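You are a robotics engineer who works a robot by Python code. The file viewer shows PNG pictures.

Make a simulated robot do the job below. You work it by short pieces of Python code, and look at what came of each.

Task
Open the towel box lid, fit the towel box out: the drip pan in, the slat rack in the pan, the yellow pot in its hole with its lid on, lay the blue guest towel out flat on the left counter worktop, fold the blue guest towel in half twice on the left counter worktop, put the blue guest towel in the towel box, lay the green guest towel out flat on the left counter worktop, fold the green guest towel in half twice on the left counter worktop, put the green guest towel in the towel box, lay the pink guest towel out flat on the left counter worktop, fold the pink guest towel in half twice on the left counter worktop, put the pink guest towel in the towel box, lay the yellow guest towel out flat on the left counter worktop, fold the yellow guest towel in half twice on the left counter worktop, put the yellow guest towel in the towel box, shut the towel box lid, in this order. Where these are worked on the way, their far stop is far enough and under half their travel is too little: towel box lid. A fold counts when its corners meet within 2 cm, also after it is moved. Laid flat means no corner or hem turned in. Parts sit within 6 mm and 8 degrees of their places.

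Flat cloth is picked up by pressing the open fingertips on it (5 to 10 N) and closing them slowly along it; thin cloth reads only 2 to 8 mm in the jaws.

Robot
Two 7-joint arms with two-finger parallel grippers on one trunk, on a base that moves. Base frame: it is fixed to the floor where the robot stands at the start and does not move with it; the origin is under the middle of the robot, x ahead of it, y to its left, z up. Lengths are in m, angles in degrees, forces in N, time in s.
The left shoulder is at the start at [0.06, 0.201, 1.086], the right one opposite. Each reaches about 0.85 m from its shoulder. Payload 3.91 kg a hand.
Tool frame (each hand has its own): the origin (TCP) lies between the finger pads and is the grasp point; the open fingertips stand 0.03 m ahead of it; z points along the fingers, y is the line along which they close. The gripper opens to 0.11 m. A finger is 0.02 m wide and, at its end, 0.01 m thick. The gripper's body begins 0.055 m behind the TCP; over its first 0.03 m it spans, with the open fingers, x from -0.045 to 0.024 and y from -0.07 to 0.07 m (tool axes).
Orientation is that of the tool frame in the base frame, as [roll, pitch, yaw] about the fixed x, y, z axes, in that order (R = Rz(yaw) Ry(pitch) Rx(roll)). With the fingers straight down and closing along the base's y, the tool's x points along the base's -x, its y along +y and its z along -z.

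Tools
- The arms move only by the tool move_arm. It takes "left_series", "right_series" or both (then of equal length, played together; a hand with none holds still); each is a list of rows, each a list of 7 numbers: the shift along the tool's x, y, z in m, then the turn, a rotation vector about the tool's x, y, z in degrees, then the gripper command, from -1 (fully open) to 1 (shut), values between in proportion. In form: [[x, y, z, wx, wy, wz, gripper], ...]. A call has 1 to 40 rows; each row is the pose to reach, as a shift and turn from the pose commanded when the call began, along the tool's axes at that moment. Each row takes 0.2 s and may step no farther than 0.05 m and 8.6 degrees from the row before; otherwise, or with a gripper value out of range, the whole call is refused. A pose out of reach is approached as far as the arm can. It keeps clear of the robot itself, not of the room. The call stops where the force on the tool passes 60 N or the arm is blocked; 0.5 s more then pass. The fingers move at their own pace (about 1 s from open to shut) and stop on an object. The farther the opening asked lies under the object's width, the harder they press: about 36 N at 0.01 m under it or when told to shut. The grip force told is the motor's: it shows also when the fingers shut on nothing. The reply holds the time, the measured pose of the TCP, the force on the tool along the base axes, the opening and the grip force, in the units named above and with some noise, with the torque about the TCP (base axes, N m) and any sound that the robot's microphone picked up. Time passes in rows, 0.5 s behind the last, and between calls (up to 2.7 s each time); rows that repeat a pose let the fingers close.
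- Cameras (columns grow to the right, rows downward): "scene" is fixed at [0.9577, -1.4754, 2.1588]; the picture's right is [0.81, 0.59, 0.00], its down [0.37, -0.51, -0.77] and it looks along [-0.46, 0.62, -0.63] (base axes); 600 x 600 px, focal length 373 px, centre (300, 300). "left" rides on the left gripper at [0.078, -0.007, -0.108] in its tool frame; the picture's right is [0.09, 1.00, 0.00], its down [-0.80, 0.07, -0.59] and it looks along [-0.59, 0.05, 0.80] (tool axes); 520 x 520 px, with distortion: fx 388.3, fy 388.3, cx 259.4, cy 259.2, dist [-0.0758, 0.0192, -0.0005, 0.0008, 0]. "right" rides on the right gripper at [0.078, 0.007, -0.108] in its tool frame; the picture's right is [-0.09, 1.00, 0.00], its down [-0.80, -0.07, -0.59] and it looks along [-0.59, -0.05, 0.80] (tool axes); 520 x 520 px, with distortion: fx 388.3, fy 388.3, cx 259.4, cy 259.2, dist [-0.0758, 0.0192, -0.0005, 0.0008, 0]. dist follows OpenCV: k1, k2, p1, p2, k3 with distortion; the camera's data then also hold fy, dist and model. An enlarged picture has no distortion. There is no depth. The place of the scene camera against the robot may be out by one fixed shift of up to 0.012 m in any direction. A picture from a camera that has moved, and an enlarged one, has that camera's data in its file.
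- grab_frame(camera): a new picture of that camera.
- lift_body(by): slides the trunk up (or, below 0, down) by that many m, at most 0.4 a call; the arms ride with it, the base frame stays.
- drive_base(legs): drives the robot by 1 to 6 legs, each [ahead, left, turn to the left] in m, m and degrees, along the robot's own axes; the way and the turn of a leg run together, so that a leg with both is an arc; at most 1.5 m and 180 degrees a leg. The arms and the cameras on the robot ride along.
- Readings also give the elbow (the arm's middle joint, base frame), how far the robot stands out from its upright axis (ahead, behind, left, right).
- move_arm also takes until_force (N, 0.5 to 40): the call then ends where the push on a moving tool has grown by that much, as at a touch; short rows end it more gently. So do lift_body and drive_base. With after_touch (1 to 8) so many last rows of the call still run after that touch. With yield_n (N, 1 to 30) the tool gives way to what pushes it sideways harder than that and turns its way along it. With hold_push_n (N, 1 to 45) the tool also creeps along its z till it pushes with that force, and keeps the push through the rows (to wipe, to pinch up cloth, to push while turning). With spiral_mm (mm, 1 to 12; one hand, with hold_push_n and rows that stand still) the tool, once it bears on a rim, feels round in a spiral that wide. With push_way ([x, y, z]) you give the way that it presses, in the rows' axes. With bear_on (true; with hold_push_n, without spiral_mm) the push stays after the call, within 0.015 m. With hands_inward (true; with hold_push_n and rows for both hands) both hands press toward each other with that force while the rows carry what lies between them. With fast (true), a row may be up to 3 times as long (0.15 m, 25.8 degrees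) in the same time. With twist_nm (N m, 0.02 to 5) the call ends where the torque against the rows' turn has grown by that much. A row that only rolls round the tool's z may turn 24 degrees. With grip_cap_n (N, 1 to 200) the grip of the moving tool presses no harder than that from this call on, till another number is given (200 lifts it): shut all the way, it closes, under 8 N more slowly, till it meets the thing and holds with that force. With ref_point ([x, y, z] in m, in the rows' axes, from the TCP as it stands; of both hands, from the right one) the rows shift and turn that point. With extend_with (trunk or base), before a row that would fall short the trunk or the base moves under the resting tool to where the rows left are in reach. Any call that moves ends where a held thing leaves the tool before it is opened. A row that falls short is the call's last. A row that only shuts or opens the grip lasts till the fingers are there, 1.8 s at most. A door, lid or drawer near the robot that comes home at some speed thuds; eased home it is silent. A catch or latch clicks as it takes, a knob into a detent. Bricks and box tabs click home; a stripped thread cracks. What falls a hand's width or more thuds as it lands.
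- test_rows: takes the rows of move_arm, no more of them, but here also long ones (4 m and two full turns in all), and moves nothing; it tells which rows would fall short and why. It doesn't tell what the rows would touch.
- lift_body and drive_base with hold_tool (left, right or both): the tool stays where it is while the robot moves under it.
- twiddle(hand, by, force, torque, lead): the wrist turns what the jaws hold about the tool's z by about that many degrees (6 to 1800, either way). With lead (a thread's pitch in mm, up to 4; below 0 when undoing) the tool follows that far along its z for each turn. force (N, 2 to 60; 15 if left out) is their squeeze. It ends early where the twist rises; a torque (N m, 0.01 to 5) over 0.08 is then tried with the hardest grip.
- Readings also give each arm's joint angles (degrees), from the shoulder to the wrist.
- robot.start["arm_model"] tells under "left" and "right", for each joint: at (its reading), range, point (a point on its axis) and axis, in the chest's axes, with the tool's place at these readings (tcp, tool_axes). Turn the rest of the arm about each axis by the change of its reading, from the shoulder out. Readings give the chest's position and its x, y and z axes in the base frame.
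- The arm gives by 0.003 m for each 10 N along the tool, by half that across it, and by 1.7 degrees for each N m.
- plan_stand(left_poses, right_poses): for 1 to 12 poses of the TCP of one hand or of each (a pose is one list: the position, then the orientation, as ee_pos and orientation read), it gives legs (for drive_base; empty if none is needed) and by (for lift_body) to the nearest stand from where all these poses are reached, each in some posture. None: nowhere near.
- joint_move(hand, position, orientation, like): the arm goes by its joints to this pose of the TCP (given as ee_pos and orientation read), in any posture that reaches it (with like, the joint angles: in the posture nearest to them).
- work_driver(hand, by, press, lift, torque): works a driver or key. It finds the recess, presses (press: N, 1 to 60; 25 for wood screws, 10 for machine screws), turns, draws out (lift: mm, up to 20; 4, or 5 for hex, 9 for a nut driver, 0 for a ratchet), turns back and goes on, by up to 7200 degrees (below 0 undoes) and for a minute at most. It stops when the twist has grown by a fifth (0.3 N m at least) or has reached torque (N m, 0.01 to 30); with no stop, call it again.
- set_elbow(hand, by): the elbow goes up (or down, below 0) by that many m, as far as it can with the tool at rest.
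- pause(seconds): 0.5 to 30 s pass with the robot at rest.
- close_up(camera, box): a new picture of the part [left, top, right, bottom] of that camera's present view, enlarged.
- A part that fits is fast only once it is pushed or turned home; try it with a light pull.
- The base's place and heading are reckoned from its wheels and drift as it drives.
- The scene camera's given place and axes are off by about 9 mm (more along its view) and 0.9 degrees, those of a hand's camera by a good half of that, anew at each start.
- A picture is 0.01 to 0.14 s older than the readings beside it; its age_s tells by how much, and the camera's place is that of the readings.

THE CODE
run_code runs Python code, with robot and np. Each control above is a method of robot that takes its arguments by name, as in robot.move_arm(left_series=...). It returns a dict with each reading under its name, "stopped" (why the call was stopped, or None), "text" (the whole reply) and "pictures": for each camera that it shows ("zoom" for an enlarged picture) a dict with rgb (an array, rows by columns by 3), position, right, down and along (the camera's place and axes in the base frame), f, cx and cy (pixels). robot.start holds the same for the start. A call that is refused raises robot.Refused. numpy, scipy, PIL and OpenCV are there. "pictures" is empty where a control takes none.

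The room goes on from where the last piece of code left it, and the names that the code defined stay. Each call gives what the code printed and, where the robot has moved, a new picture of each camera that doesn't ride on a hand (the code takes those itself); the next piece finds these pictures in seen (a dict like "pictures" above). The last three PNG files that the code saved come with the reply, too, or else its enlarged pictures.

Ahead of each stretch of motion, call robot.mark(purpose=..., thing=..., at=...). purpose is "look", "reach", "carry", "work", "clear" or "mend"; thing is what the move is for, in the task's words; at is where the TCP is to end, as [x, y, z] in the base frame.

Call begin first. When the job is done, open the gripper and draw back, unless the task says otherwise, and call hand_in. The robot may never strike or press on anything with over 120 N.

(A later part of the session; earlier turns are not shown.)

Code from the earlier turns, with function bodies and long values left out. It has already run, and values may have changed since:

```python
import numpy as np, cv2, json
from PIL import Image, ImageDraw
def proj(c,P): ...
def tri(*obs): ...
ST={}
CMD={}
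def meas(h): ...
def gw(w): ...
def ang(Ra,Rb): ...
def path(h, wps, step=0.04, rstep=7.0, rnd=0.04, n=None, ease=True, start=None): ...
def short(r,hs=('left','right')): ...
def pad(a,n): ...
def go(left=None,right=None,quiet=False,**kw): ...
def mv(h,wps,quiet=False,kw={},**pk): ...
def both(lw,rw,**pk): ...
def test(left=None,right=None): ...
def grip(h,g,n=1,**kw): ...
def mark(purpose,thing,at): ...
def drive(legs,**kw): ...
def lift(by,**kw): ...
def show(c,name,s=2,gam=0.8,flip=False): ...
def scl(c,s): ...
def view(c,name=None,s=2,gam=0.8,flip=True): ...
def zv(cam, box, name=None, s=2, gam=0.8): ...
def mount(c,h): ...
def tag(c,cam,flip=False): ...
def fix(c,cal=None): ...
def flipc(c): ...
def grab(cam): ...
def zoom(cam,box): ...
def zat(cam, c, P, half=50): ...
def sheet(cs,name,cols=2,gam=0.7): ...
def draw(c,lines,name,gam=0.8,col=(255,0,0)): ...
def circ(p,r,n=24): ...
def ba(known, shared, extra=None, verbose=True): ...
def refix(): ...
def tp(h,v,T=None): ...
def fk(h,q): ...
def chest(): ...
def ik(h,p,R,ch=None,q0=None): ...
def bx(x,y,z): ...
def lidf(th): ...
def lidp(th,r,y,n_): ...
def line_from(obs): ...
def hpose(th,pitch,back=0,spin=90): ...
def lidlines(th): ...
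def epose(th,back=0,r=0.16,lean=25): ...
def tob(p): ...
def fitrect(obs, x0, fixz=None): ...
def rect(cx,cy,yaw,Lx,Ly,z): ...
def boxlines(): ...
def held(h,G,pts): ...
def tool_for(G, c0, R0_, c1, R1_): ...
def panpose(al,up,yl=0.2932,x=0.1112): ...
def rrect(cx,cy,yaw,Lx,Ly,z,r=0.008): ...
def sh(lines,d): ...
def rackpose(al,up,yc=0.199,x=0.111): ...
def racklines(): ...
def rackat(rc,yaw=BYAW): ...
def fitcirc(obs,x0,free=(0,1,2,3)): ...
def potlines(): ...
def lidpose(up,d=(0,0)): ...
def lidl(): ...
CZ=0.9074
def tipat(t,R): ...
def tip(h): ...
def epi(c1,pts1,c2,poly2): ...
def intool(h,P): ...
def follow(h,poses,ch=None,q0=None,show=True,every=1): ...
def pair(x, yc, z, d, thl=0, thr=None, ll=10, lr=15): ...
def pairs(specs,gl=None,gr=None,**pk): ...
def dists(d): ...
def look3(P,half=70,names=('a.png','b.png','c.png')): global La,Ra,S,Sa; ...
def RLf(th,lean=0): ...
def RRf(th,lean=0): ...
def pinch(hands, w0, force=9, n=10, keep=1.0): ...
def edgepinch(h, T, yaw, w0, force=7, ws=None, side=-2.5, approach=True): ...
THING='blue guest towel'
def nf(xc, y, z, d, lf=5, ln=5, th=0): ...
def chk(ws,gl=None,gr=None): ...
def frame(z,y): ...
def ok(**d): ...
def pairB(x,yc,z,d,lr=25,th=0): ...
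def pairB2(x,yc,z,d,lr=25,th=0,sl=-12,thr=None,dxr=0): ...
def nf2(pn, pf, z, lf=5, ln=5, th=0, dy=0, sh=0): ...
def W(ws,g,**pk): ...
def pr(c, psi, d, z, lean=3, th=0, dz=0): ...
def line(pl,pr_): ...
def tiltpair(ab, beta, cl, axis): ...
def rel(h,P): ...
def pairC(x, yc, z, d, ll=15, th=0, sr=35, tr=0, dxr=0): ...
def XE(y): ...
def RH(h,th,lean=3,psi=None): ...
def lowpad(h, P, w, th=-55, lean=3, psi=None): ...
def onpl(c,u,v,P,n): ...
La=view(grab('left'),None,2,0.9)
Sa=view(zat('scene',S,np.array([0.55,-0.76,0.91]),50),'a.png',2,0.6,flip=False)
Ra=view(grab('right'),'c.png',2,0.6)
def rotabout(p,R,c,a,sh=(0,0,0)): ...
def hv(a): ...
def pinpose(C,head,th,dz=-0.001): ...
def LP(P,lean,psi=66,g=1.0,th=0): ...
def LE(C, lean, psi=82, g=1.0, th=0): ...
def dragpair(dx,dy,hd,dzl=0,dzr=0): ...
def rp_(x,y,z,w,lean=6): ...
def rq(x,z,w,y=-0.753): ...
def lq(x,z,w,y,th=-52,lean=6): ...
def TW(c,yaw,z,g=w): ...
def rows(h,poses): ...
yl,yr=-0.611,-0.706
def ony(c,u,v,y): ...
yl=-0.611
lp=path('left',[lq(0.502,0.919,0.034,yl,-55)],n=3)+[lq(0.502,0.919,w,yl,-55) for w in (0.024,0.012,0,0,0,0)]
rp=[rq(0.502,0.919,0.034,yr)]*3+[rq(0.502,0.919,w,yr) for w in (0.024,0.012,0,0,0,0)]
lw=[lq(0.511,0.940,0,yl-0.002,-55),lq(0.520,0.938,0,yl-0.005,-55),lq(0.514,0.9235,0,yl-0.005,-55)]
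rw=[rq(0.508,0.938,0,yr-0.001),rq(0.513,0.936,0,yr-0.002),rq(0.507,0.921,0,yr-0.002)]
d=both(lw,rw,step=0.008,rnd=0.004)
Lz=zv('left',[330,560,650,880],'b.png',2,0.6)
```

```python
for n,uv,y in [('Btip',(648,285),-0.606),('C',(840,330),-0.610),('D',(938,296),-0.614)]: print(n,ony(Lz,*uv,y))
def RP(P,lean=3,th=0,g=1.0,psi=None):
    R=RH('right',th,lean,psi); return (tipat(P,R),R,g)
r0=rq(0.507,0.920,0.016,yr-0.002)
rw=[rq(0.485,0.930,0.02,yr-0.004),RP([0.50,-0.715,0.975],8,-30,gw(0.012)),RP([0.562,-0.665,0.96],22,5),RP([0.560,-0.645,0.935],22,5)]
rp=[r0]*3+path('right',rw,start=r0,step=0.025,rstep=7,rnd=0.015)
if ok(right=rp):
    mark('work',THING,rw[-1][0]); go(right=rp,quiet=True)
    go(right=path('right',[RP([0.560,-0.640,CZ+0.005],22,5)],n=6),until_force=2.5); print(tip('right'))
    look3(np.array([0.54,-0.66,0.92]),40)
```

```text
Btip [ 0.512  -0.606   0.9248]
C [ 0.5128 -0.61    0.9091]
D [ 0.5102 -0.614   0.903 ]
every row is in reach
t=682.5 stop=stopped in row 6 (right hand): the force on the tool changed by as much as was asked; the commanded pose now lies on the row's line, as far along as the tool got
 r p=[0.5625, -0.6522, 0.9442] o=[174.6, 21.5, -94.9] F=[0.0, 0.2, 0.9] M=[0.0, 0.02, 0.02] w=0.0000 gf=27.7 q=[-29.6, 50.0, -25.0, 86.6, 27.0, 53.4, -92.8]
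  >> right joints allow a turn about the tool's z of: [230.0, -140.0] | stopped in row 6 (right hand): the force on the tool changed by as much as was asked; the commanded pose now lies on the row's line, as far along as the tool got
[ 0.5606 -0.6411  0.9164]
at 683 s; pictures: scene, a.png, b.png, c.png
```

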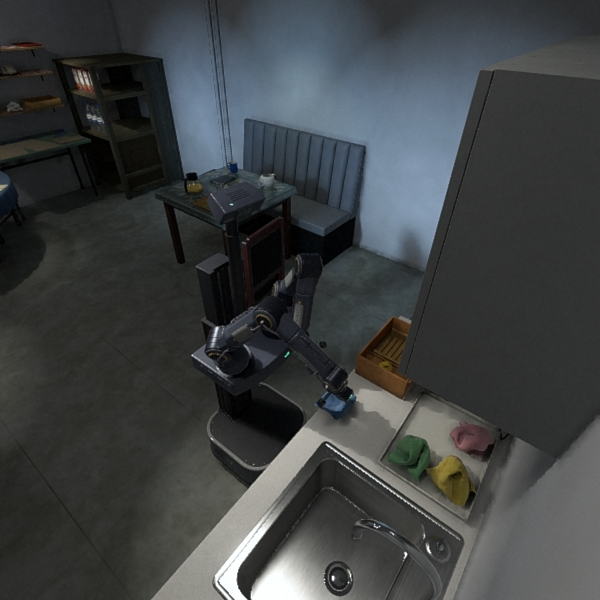

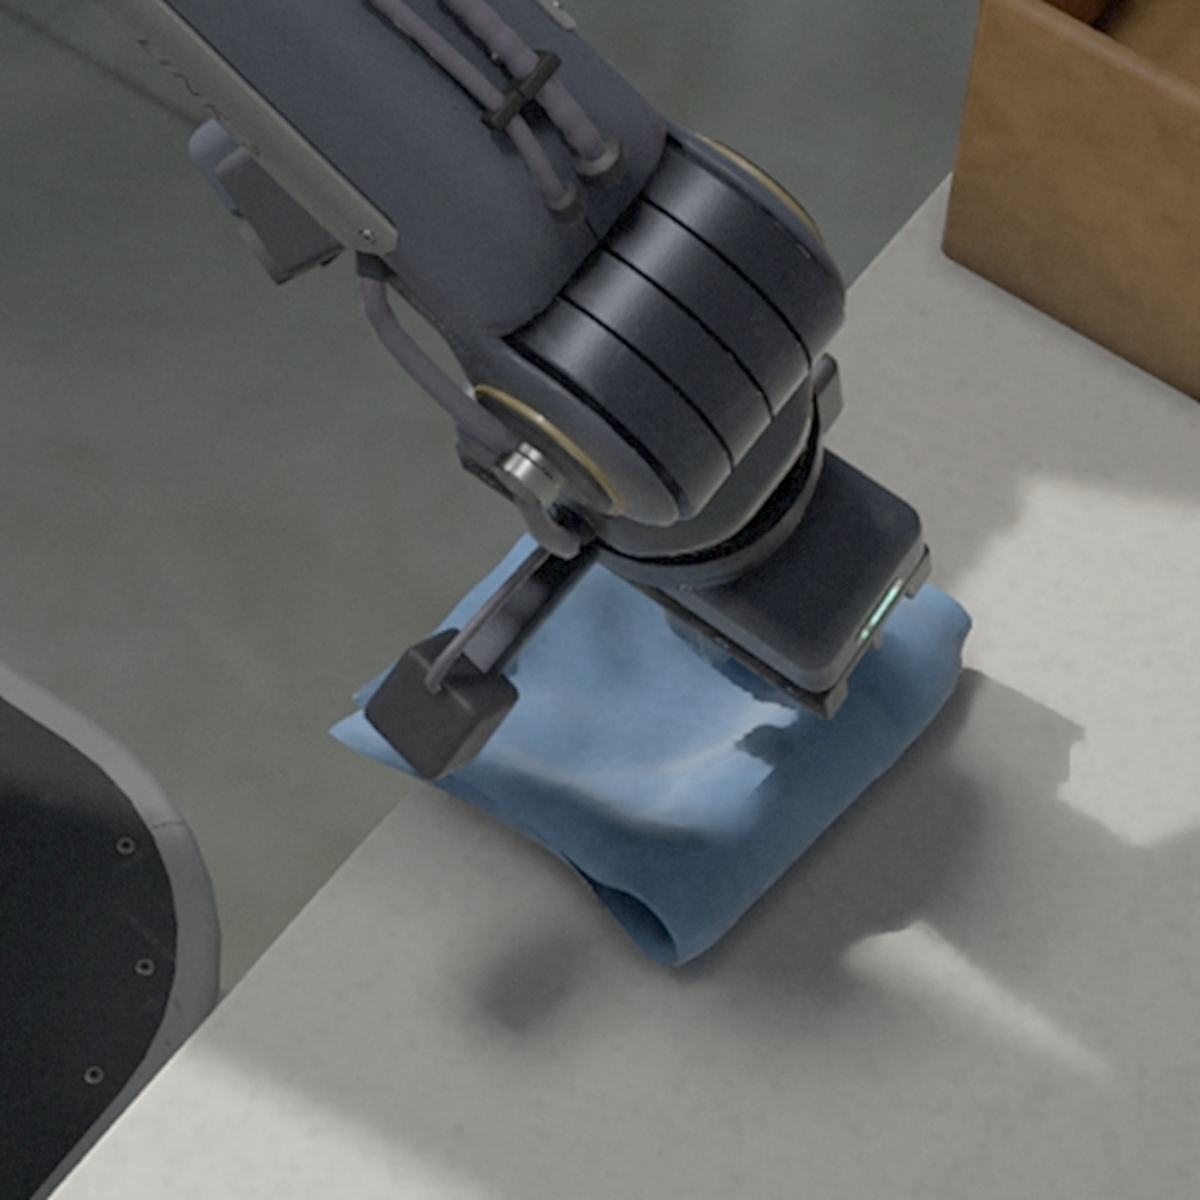

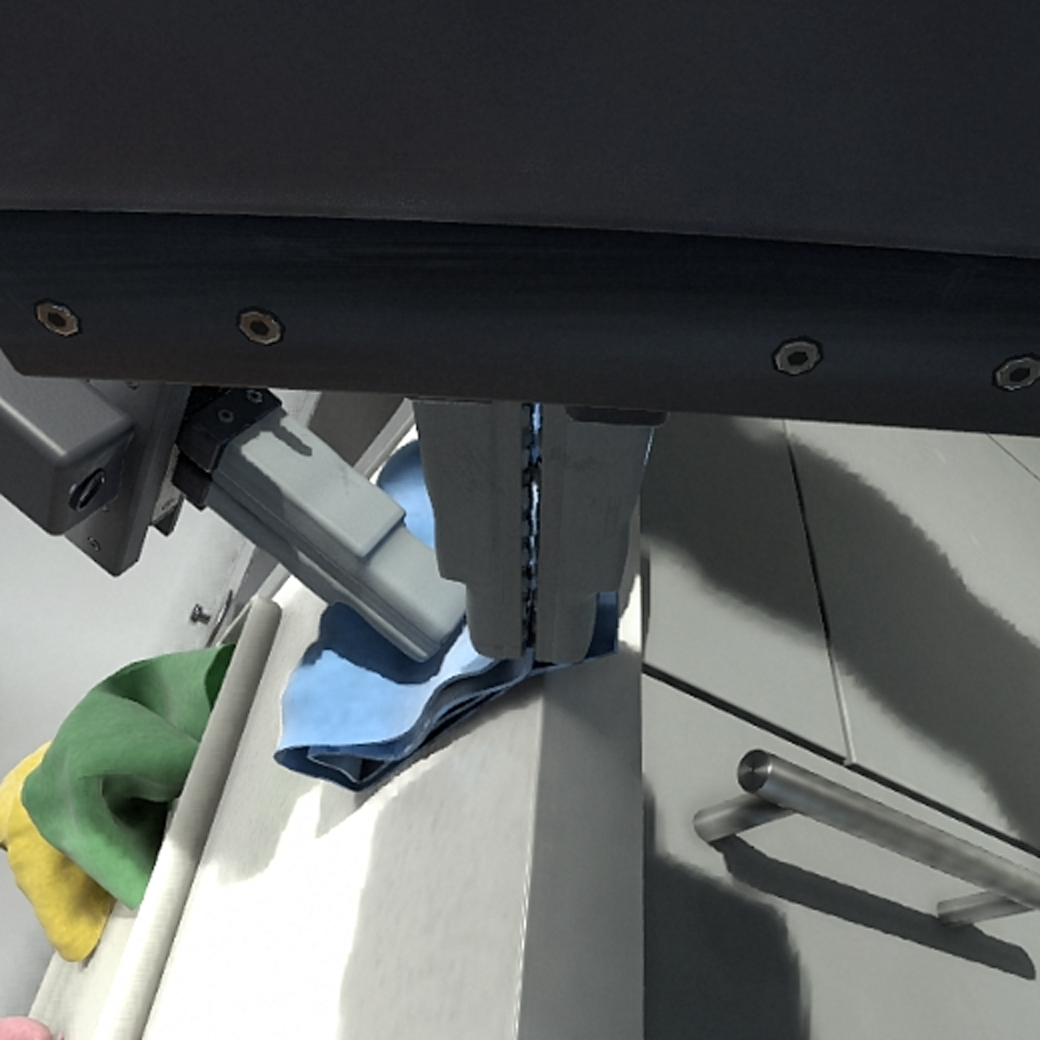

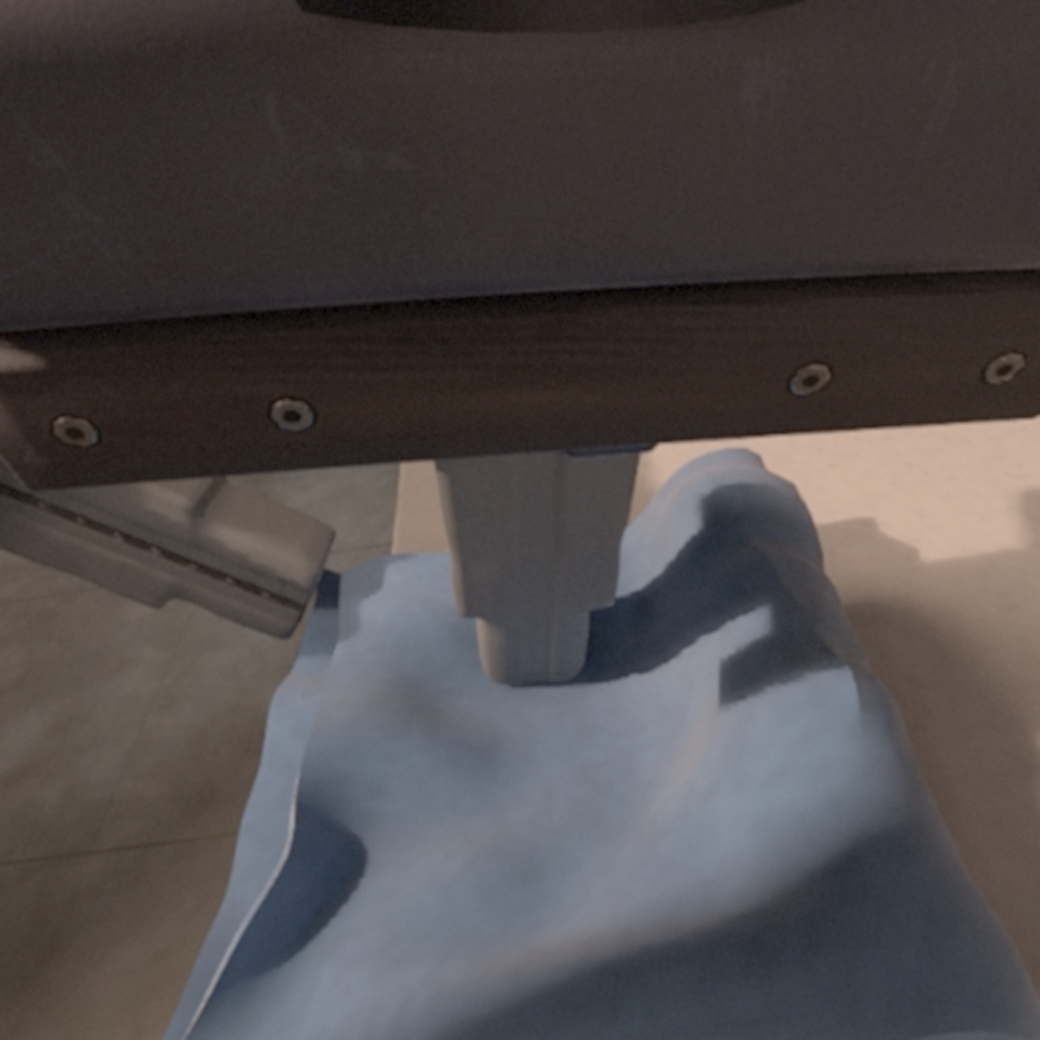

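```python
def RE(C,lean,th=0,g=1.0,psi=None):
    R=RH('right',th,lean,psi); return (tipat(np.array(C)-0.01*R[:,0],R),R,g)
p,R=meas('right'); Ce=tip('right')+0.01*R[:,0]; print(Ce)
yl=-0.619
l0=lq(0.513,0.922,0.014,-0.616,-55)
lp=[l0]*3+path('left',[lq(0.485,0.930,0.02,-0.616,-55),lq(0.455,0.915,0.05,yl,-55),lq(0.452,0.878,0.055,yl,-55)],start=l0,step=0.015,rnd=0.012)
r0=RE(Ce+[0,0,-0.0005],22,5)
rp=[r0]*5+path('right',[RE(Ce+[-0.014,0,0.0003],30,13)],start=r0,n=len(lp)-5)
if ok(left=lp,right=rp):
    mark('work',THING,lp[-1][0]); go(left=lp,right=rp)
    look3(np.array([0.54,-0.66,0.92]),40)
    Lz=zv('left',[290,520,570,800],'b.png',2,0.6)
```

```text
[ 0.5598 -0.6503  0.9127]
every row is in reach
t=685.1 stop=None
 l p=[0.4432, -0.6153, 0.9169] o=[124.7, 3.2, 82.9] F=[0.1, 0.3, 0.0] M=[-0.01, -0.01, -0.02] w=0.0562 gf=0.1 q=[-48.3, 54.3, -5.5, 136.9, -135.9, 59.5, 82.9]
 r p=[0.5523, -0.657, 0.9437] o=[164.9, 29.4, -99.7] F=[0.4, 0.3, 2.1] M=[-0.04, -0.02, 0.0] w=0.0000 gf=28.1 q=[-21.8, 50.6, -20.4, 84.9, 31.9, 61.1, -96.4]
  >> left joints allow a turn about the tool's z of: [310.0, -160.0] | right joints allow a turn about the tool's z of: [270.0, -140.0]
at 685 s; pictures: scene, a.png, c.png, b.png
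```

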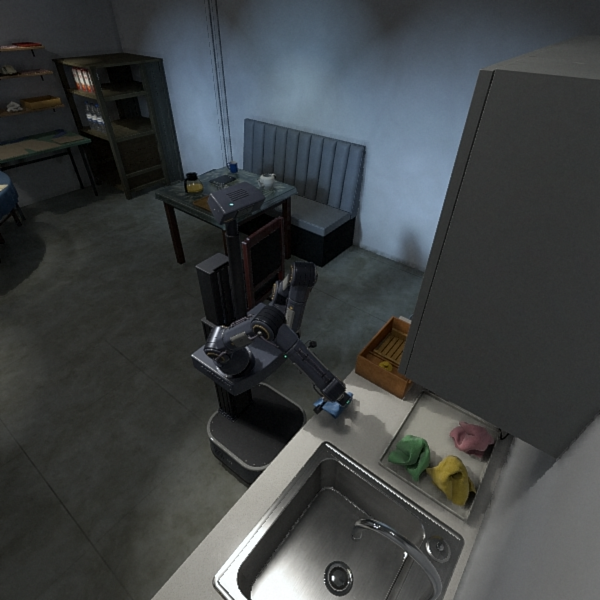

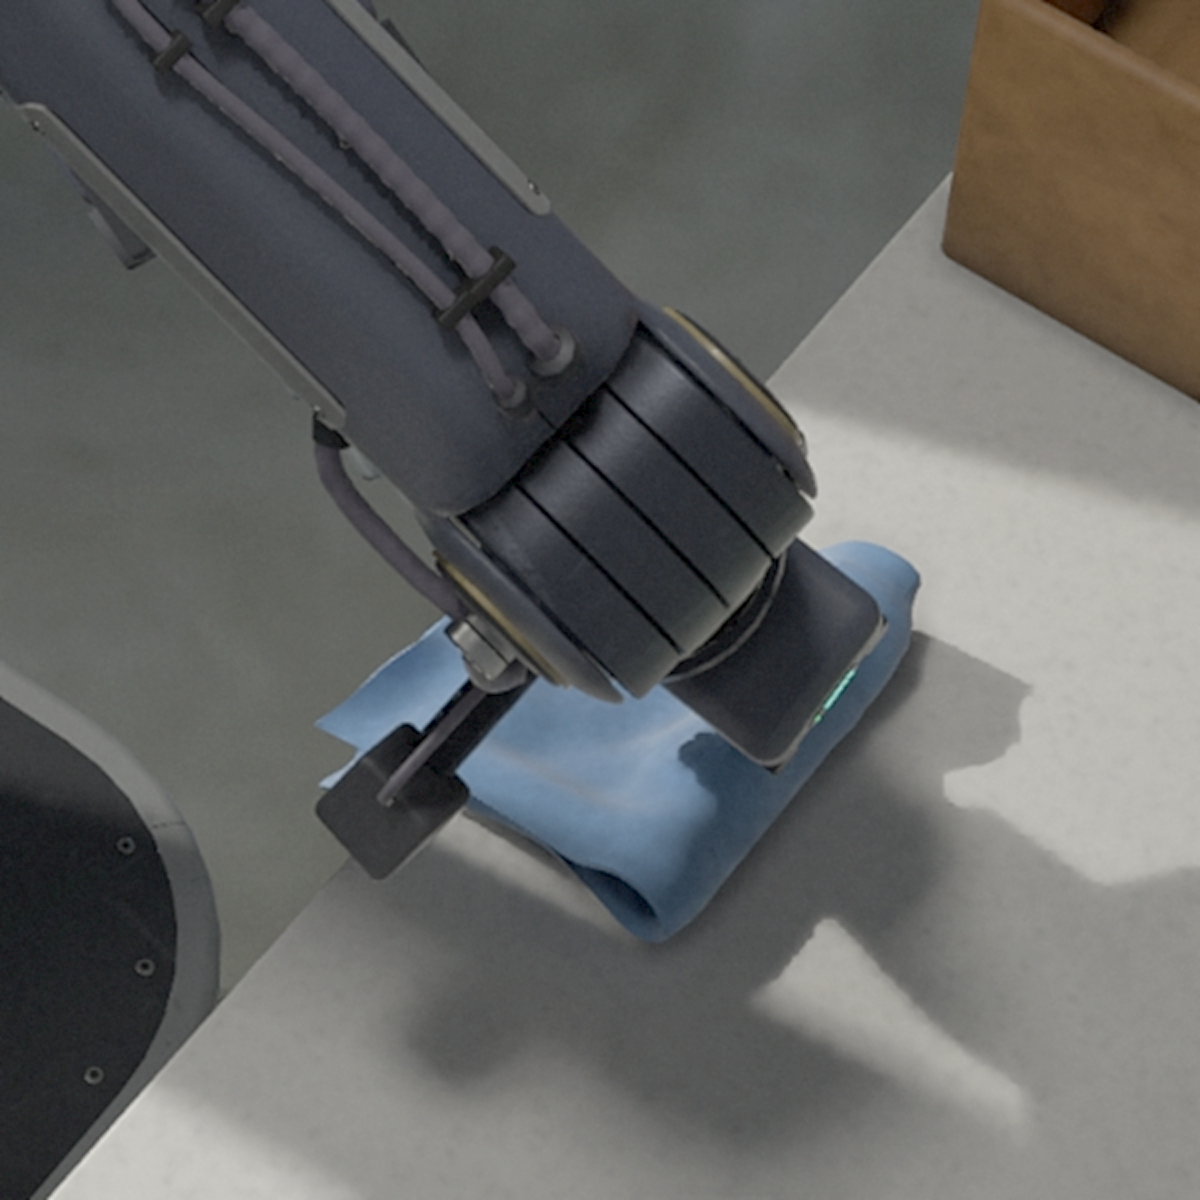

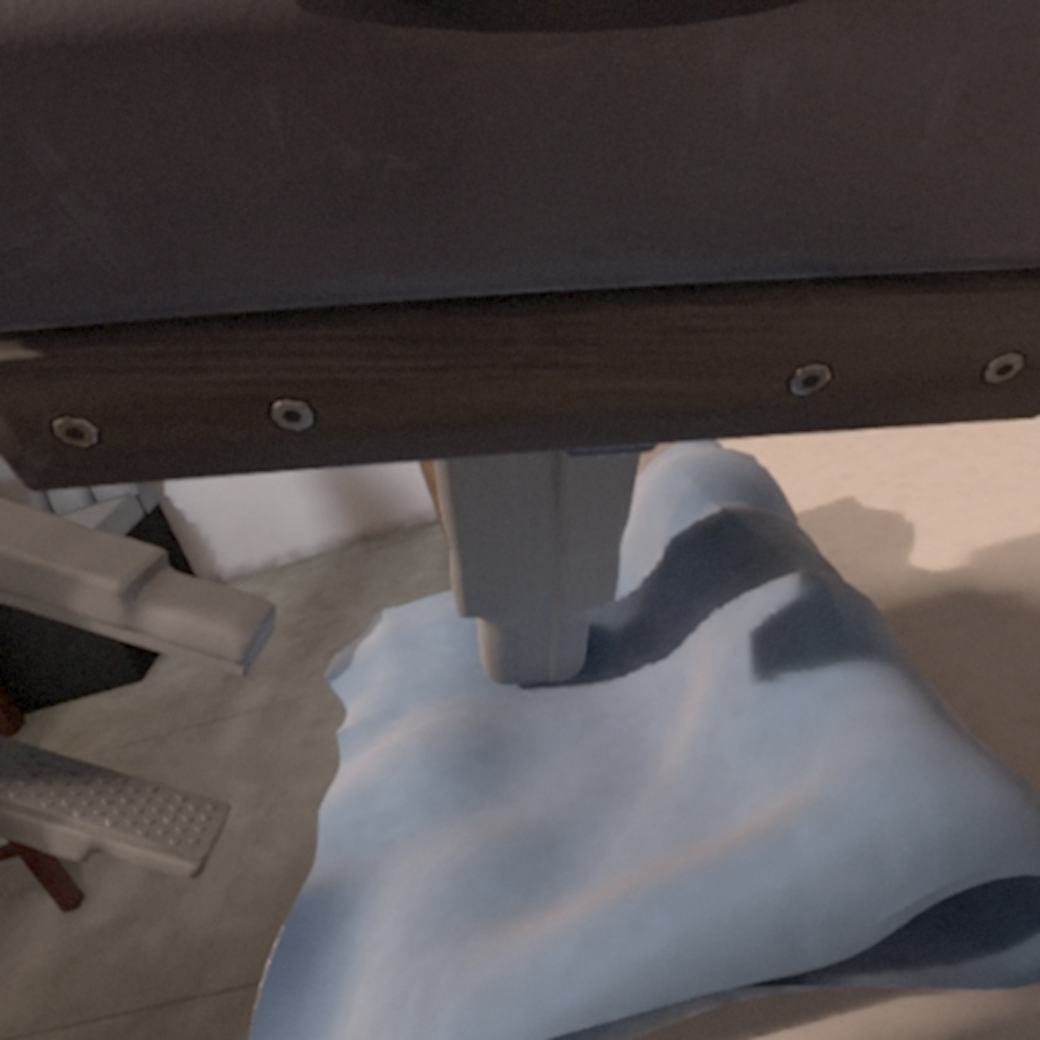

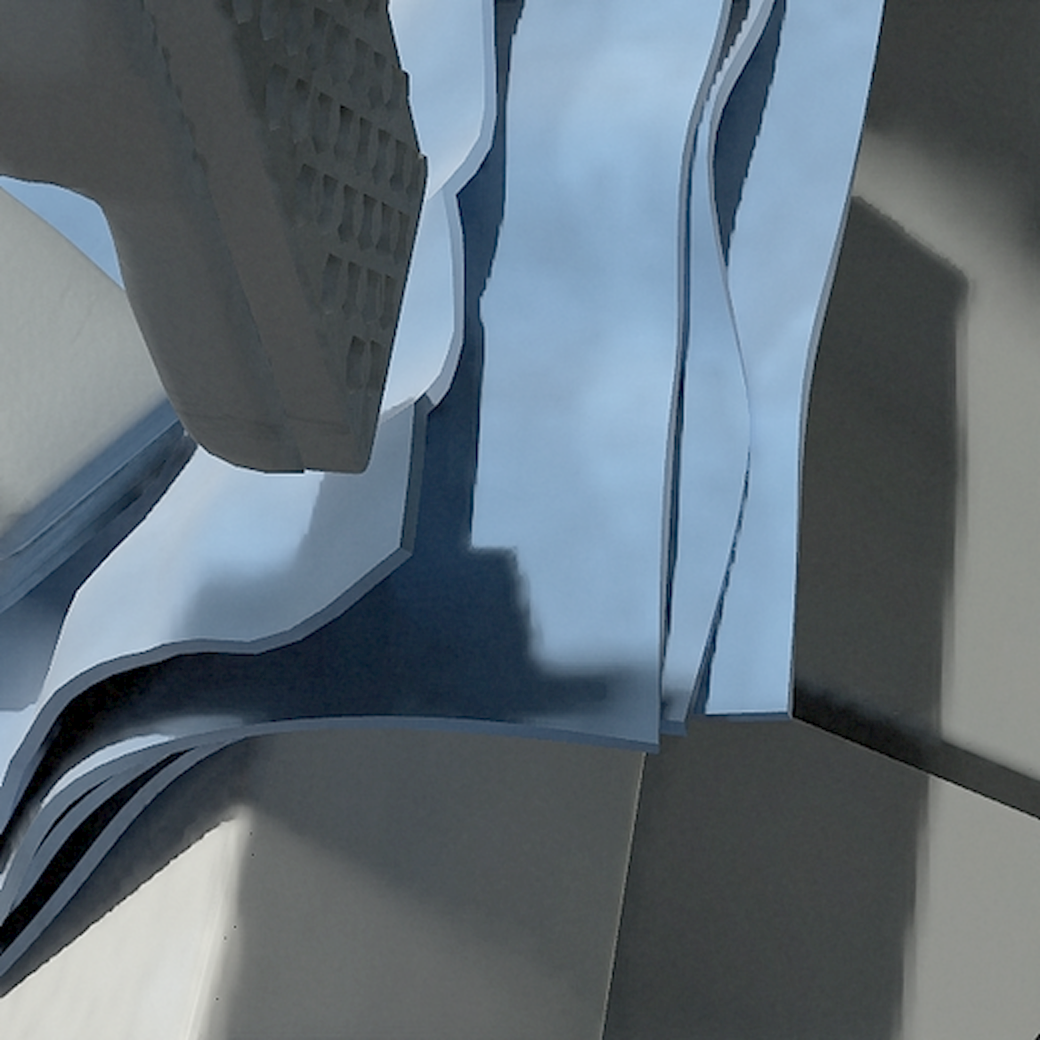

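```python
print(tri((Lz,410,550),(Ra,383,610)),tri((Lz,657,750),(Ra,326,678)),tri((Lz,792,718),(Ra,326,678)))
def arc(c,pts,y):
    P=np.array([ony(c,u,v,y) for u,v in pts]); return P,np.linalg.norm(np.diff(P,axis=0),axis=1).sum()
for n,pts,y in [('A',[(0,815),(55,700),(120,660),(190,645),(260,650),(310,630),(410,550)],-0.612),('B',[(0,890),(50,805),(130,750),(250,725),(400,718),(550,730),(657,750)],-0.607),('C',[(0,915),(60,820),(150,760),(250,735),(400,725),(550,730),(683,735)],-0.610),('D',[(0,975),(100,845),(190,765),(260,738),(400,725),(600,722),(792,718)],-0.613)]:
    P,L=arc(Lz,pts,y); print(n,P[0],P[-1],round(L,4),'flat end',round(P[0][0]-L,4))
```

```text
(array([ 0.5103, -0.6179,  0.9159]), [0.0082, 0.0082]) (array([ 0.4906, -0.6042,  0.9008]), [0.0016, 0.0016]) (array([ 0.4871, -0.6036,  0.8975]), [0.0053, 0.0053])
A [ 0.5373 -0.612   0.922 ] [ 0.491  -0.612   0.9167] 0.0494 flat end 0.4879
B [ 0.5369 -0.607   0.9207] [ 0.4926 -0.607   0.8982] 0.0562 flat end 0.4807
C [ 0.5468 -0.61    0.9174] [ 0.4948 -0.61    0.8954] 0.0621 flat end 0.4847
D [ 0.5624 -0.613   0.9115] [ 0.4932 -0.613   0.8887] 0.0795 flat end 0.483
at 685 s; pictures: none, as the robot has not moved
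```

```python
Rz_=zv('right',[280,560,480,760],'c.png',2,0.5)
im=(255*(Rz_['rgb']/255.)**0.5).astype(np.uint8).copy()
for (u,v),col in zip([(410,550),(657,750),(683,735),(792,718)],[(255,0,0),(0,255,0),(255,255,0),(255,0,255)]):
    for y in np.arange(-0.60,-0.625,-0.002):
        q=proj(Rz_,ony(Lz,u,v,y)); cv2.circle(im,(int(q[0]),int(q[1])),6 if abs(y+0.61)<1e-4 else 3,col,-1)
Image.fromarray(im).save('c.png')
```

```text
at 685 s; pictures: c.png
```

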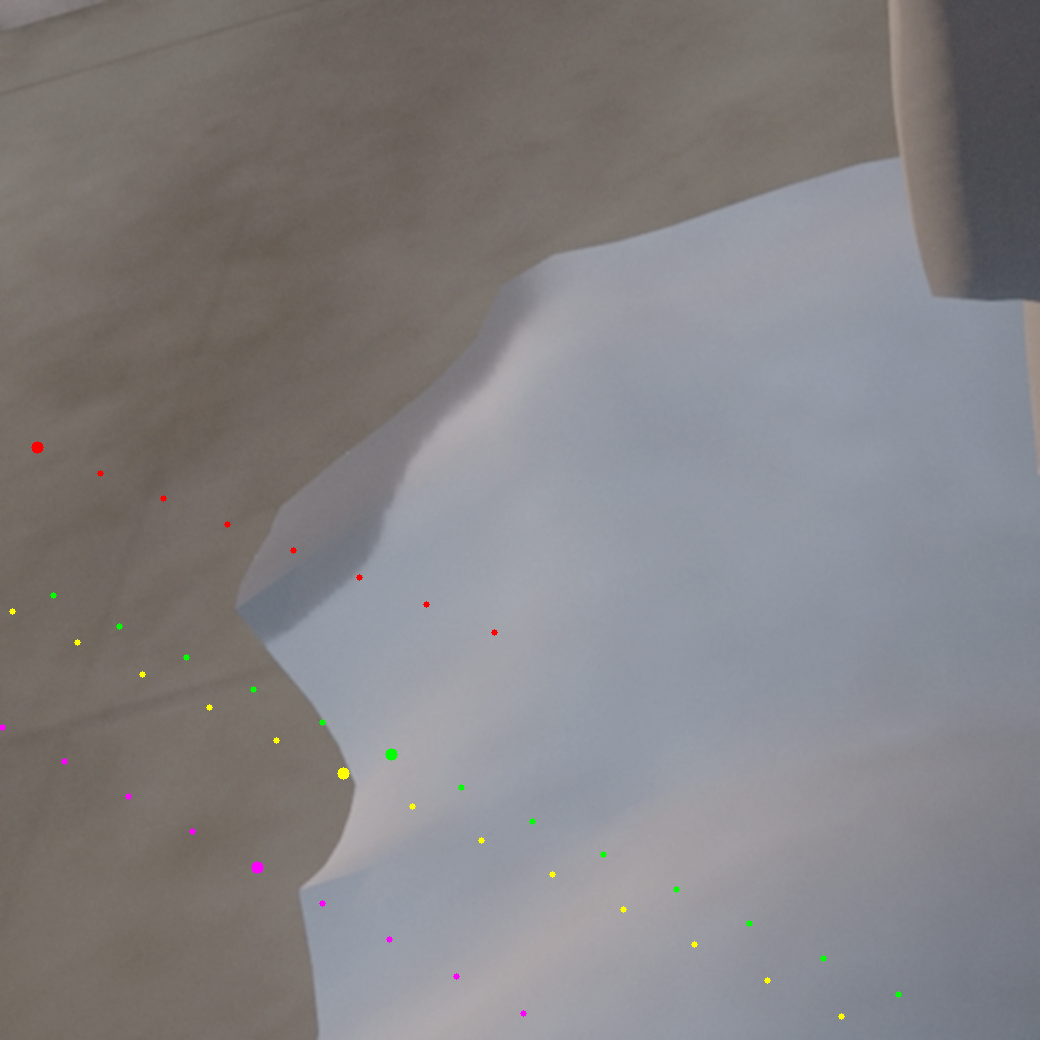

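```python
yl=-0.619
lp=path('left',[lq(0.490,0.876,0.062,yl,-55),lq(0.506,0.880,0.06,yl,-55),lq(0.511,0.900,0.044,yl,-55),lq(0.511,0.911,0.032,yl,-55)],step=0.011,rnd=0.006)+[lq(0.511,0.911,w,yl,-55) for w in (0.02,0.011,0,0,0,0)]
if ok(left=lp):
    mark('work',THING,lp[-1][0]); go(left=lp)
    La=view(grab('left'),'a.png',2,0.9)
    Lz=zv('left',[400,480,720,800],'b.png',2,0.6)
    Ra=view(grab('right'),'c.png',2,0.6)
```

```text
every row is in reach
t=688.5 stop=None
 l p=[0.4871, -0.6151, 0.9291] o=[123.7, 3.5, 82.9] F=[1.3, -0.6, 5.1] M=[-0.08, -0.17, -0.01] w=0.0032 gf=36.0 q=[-44.5, 51.4, -8.7, 131.8, -140.0, 53.8, 78.7]
  >> left joints allow a turn about the tool's z of: [300.0, -170.0]
at 689 s; pictures: scene, a.png, b.png, c.png
```

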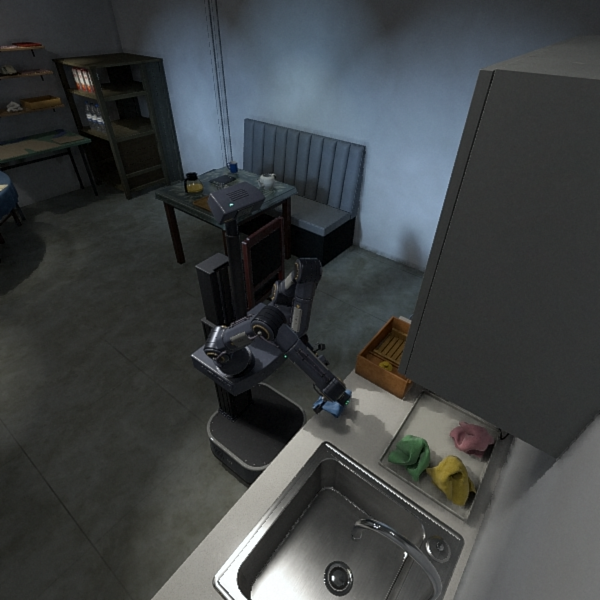

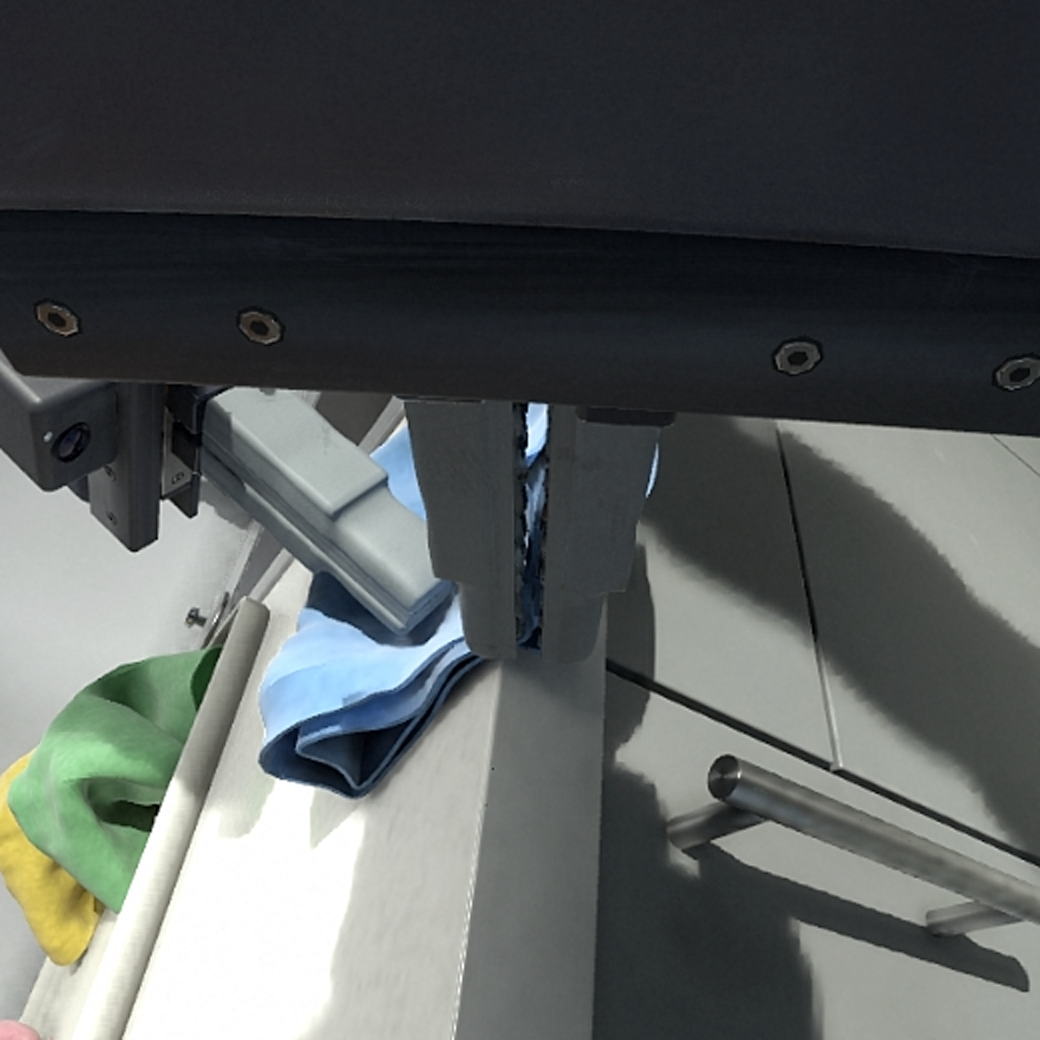

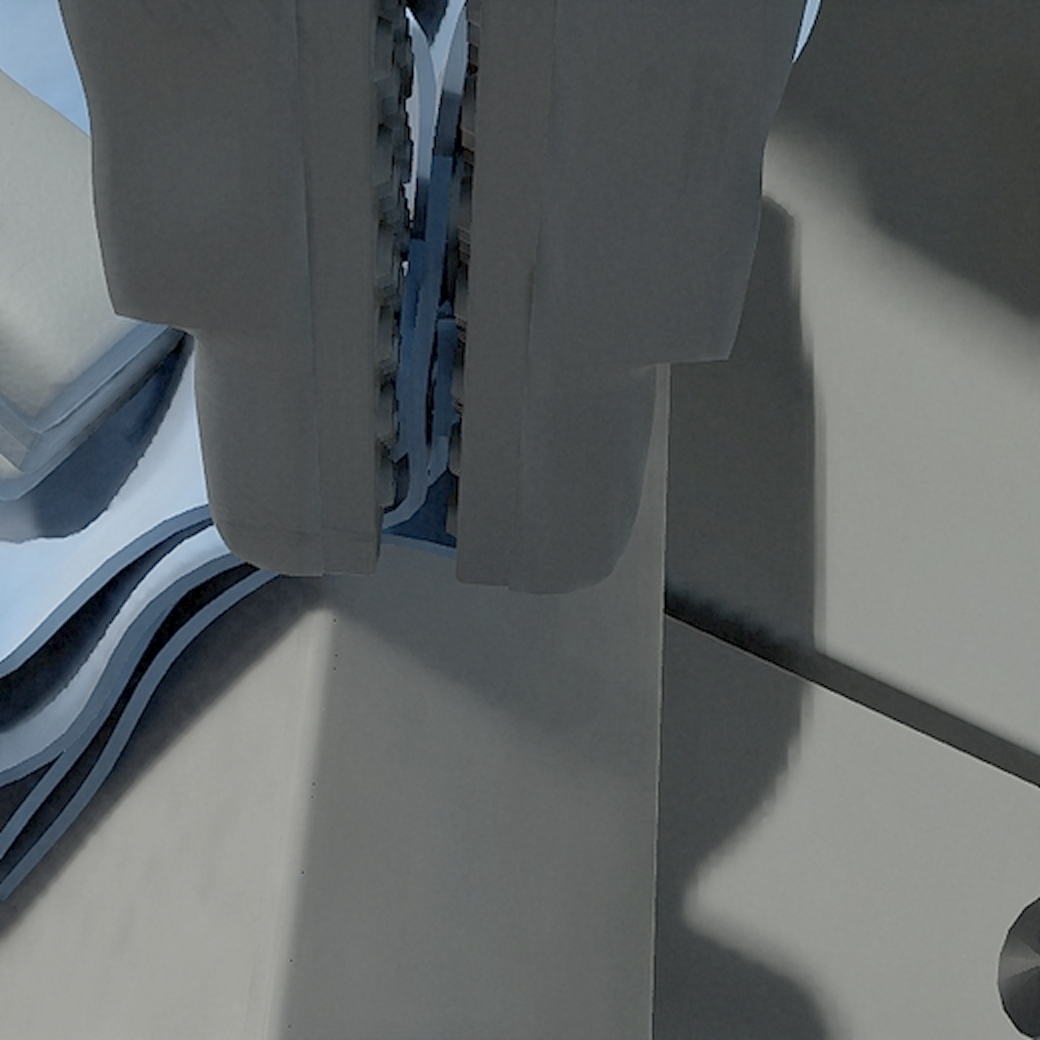

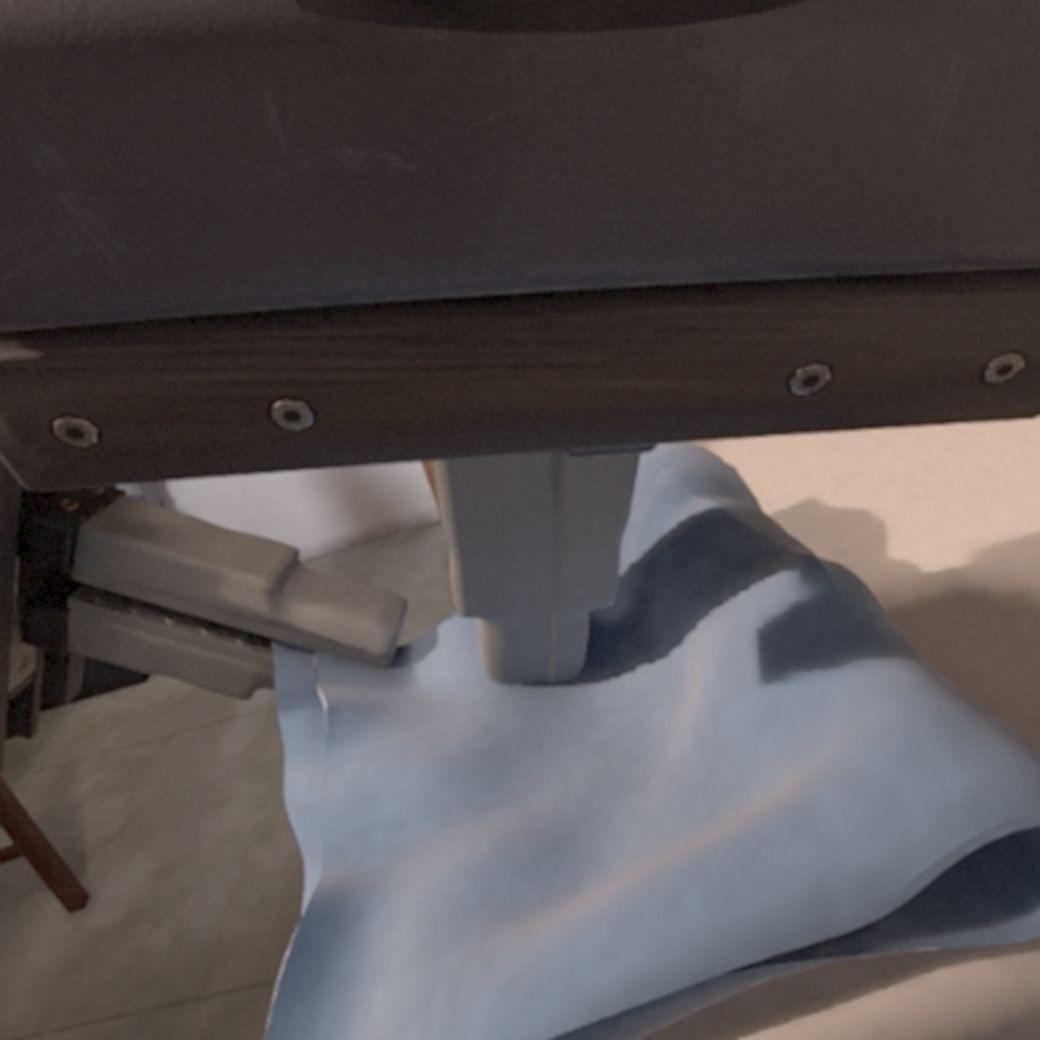

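```python
Lz=zv('left',[440,570,620,750],'b.png',2,0.5)
Rz_=zv('right',[220,560,480,820],'c.png',2,0.5)
print(ST['right_contact_force'],ST['left_contact_force'],ST['left_moment'],tip('left'))
```

```text
[-1.9, 1.4, 3.3] [1.3, -0.6, 5.1] [-0.08, -0.17, -0.01] [ 0.5117 -0.6192  0.9125]
at 689 s; pictures: b.png, c.png
```

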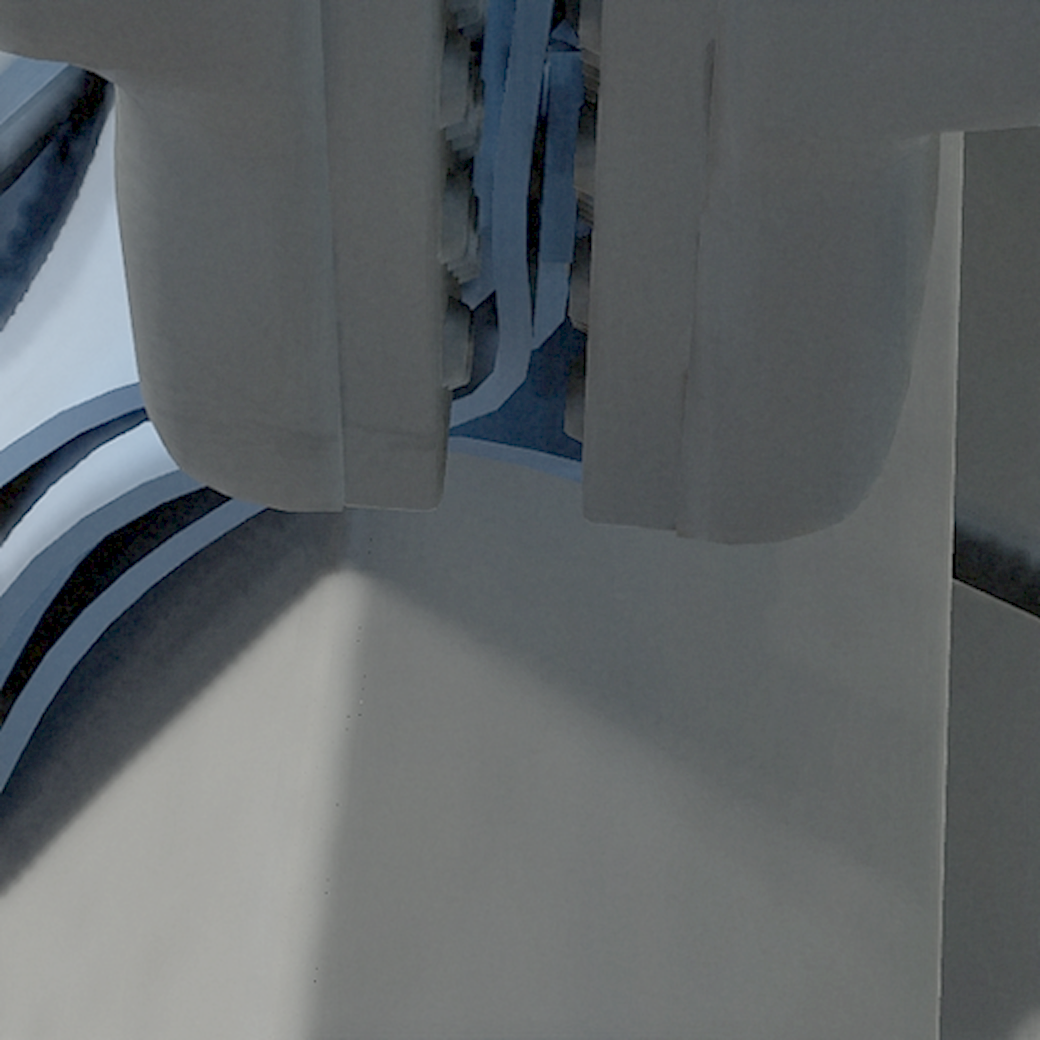

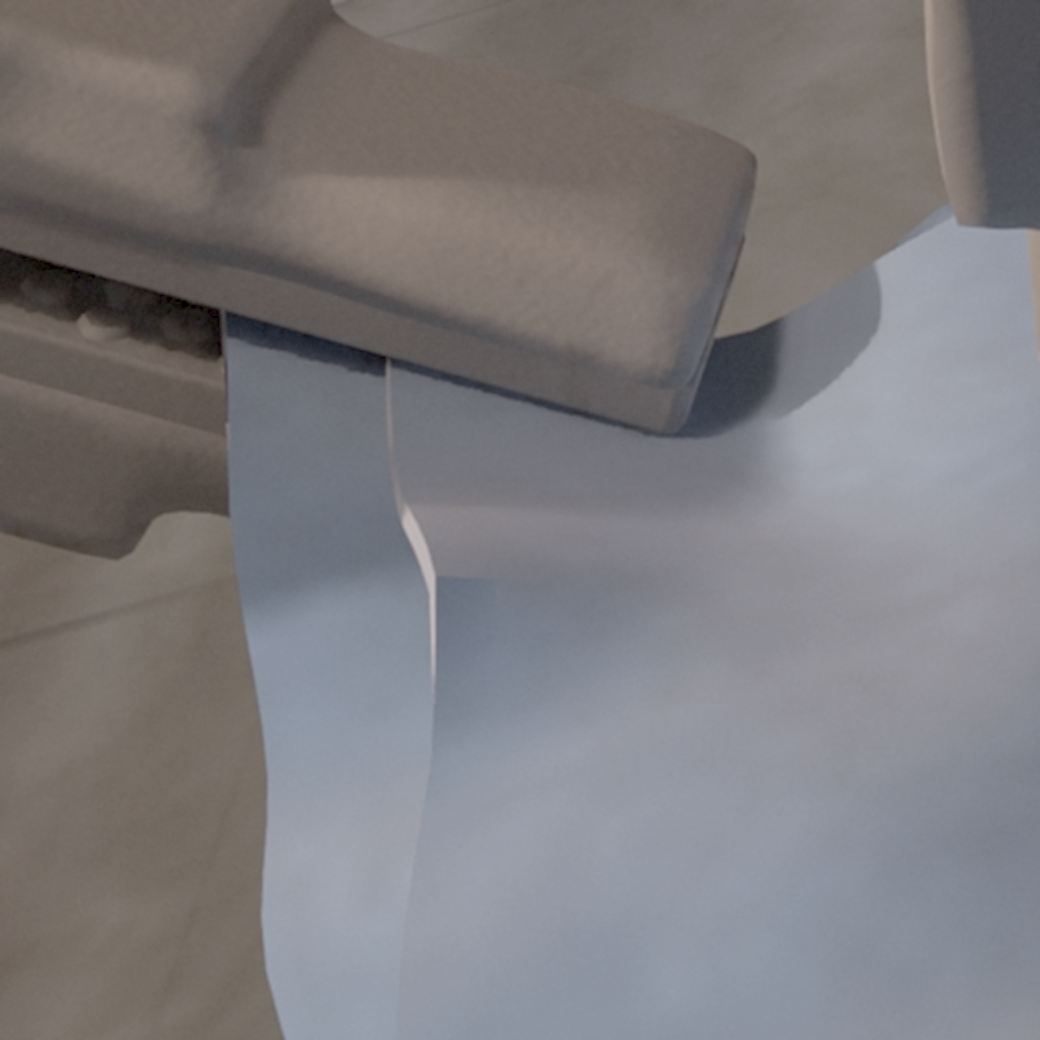

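```python
import inspect
look3([0.54,-0.66,0.91],70)
print(tip('left'),tip('right'))
print(CMD)
import os; print(os.listdir('.'))
```

```text
[ 0.5117 -0.6192  0.9125] [ 0.5455 -0.641   0.9187]
{'left': (array([ 0.4867, -0.6149,  0.9281]), array([[ 0.1246,  0.5731,  0.8099],
       [ 0.9904, -0.0225, -0.1364],
       [-0.06  ,  0.8192, -0.5704]])), 'right': (array([ 0.5525, -0.6569,  0.9432]), array([[-0.1464, -0.9736, -0.175 ],
       [-0.8609,  0.0383,  0.5073],
       [-0.4872,  0.225 , -0.8438]]))}
['now.json', '.link', 'lib3.py', 'Z.png', 'L.png', '.new', 'a.png', 'lib4.py', 'R.png', '.mark', 'c.png', '.shown', 'lib6.py', 'd.png', 'e.png', 'lib.py', 'lib2.py', 'printed.txt', 'lib5.py', 'pics', 'b.png']
at 689 s; pictures: a.png, b.png, c.png
```

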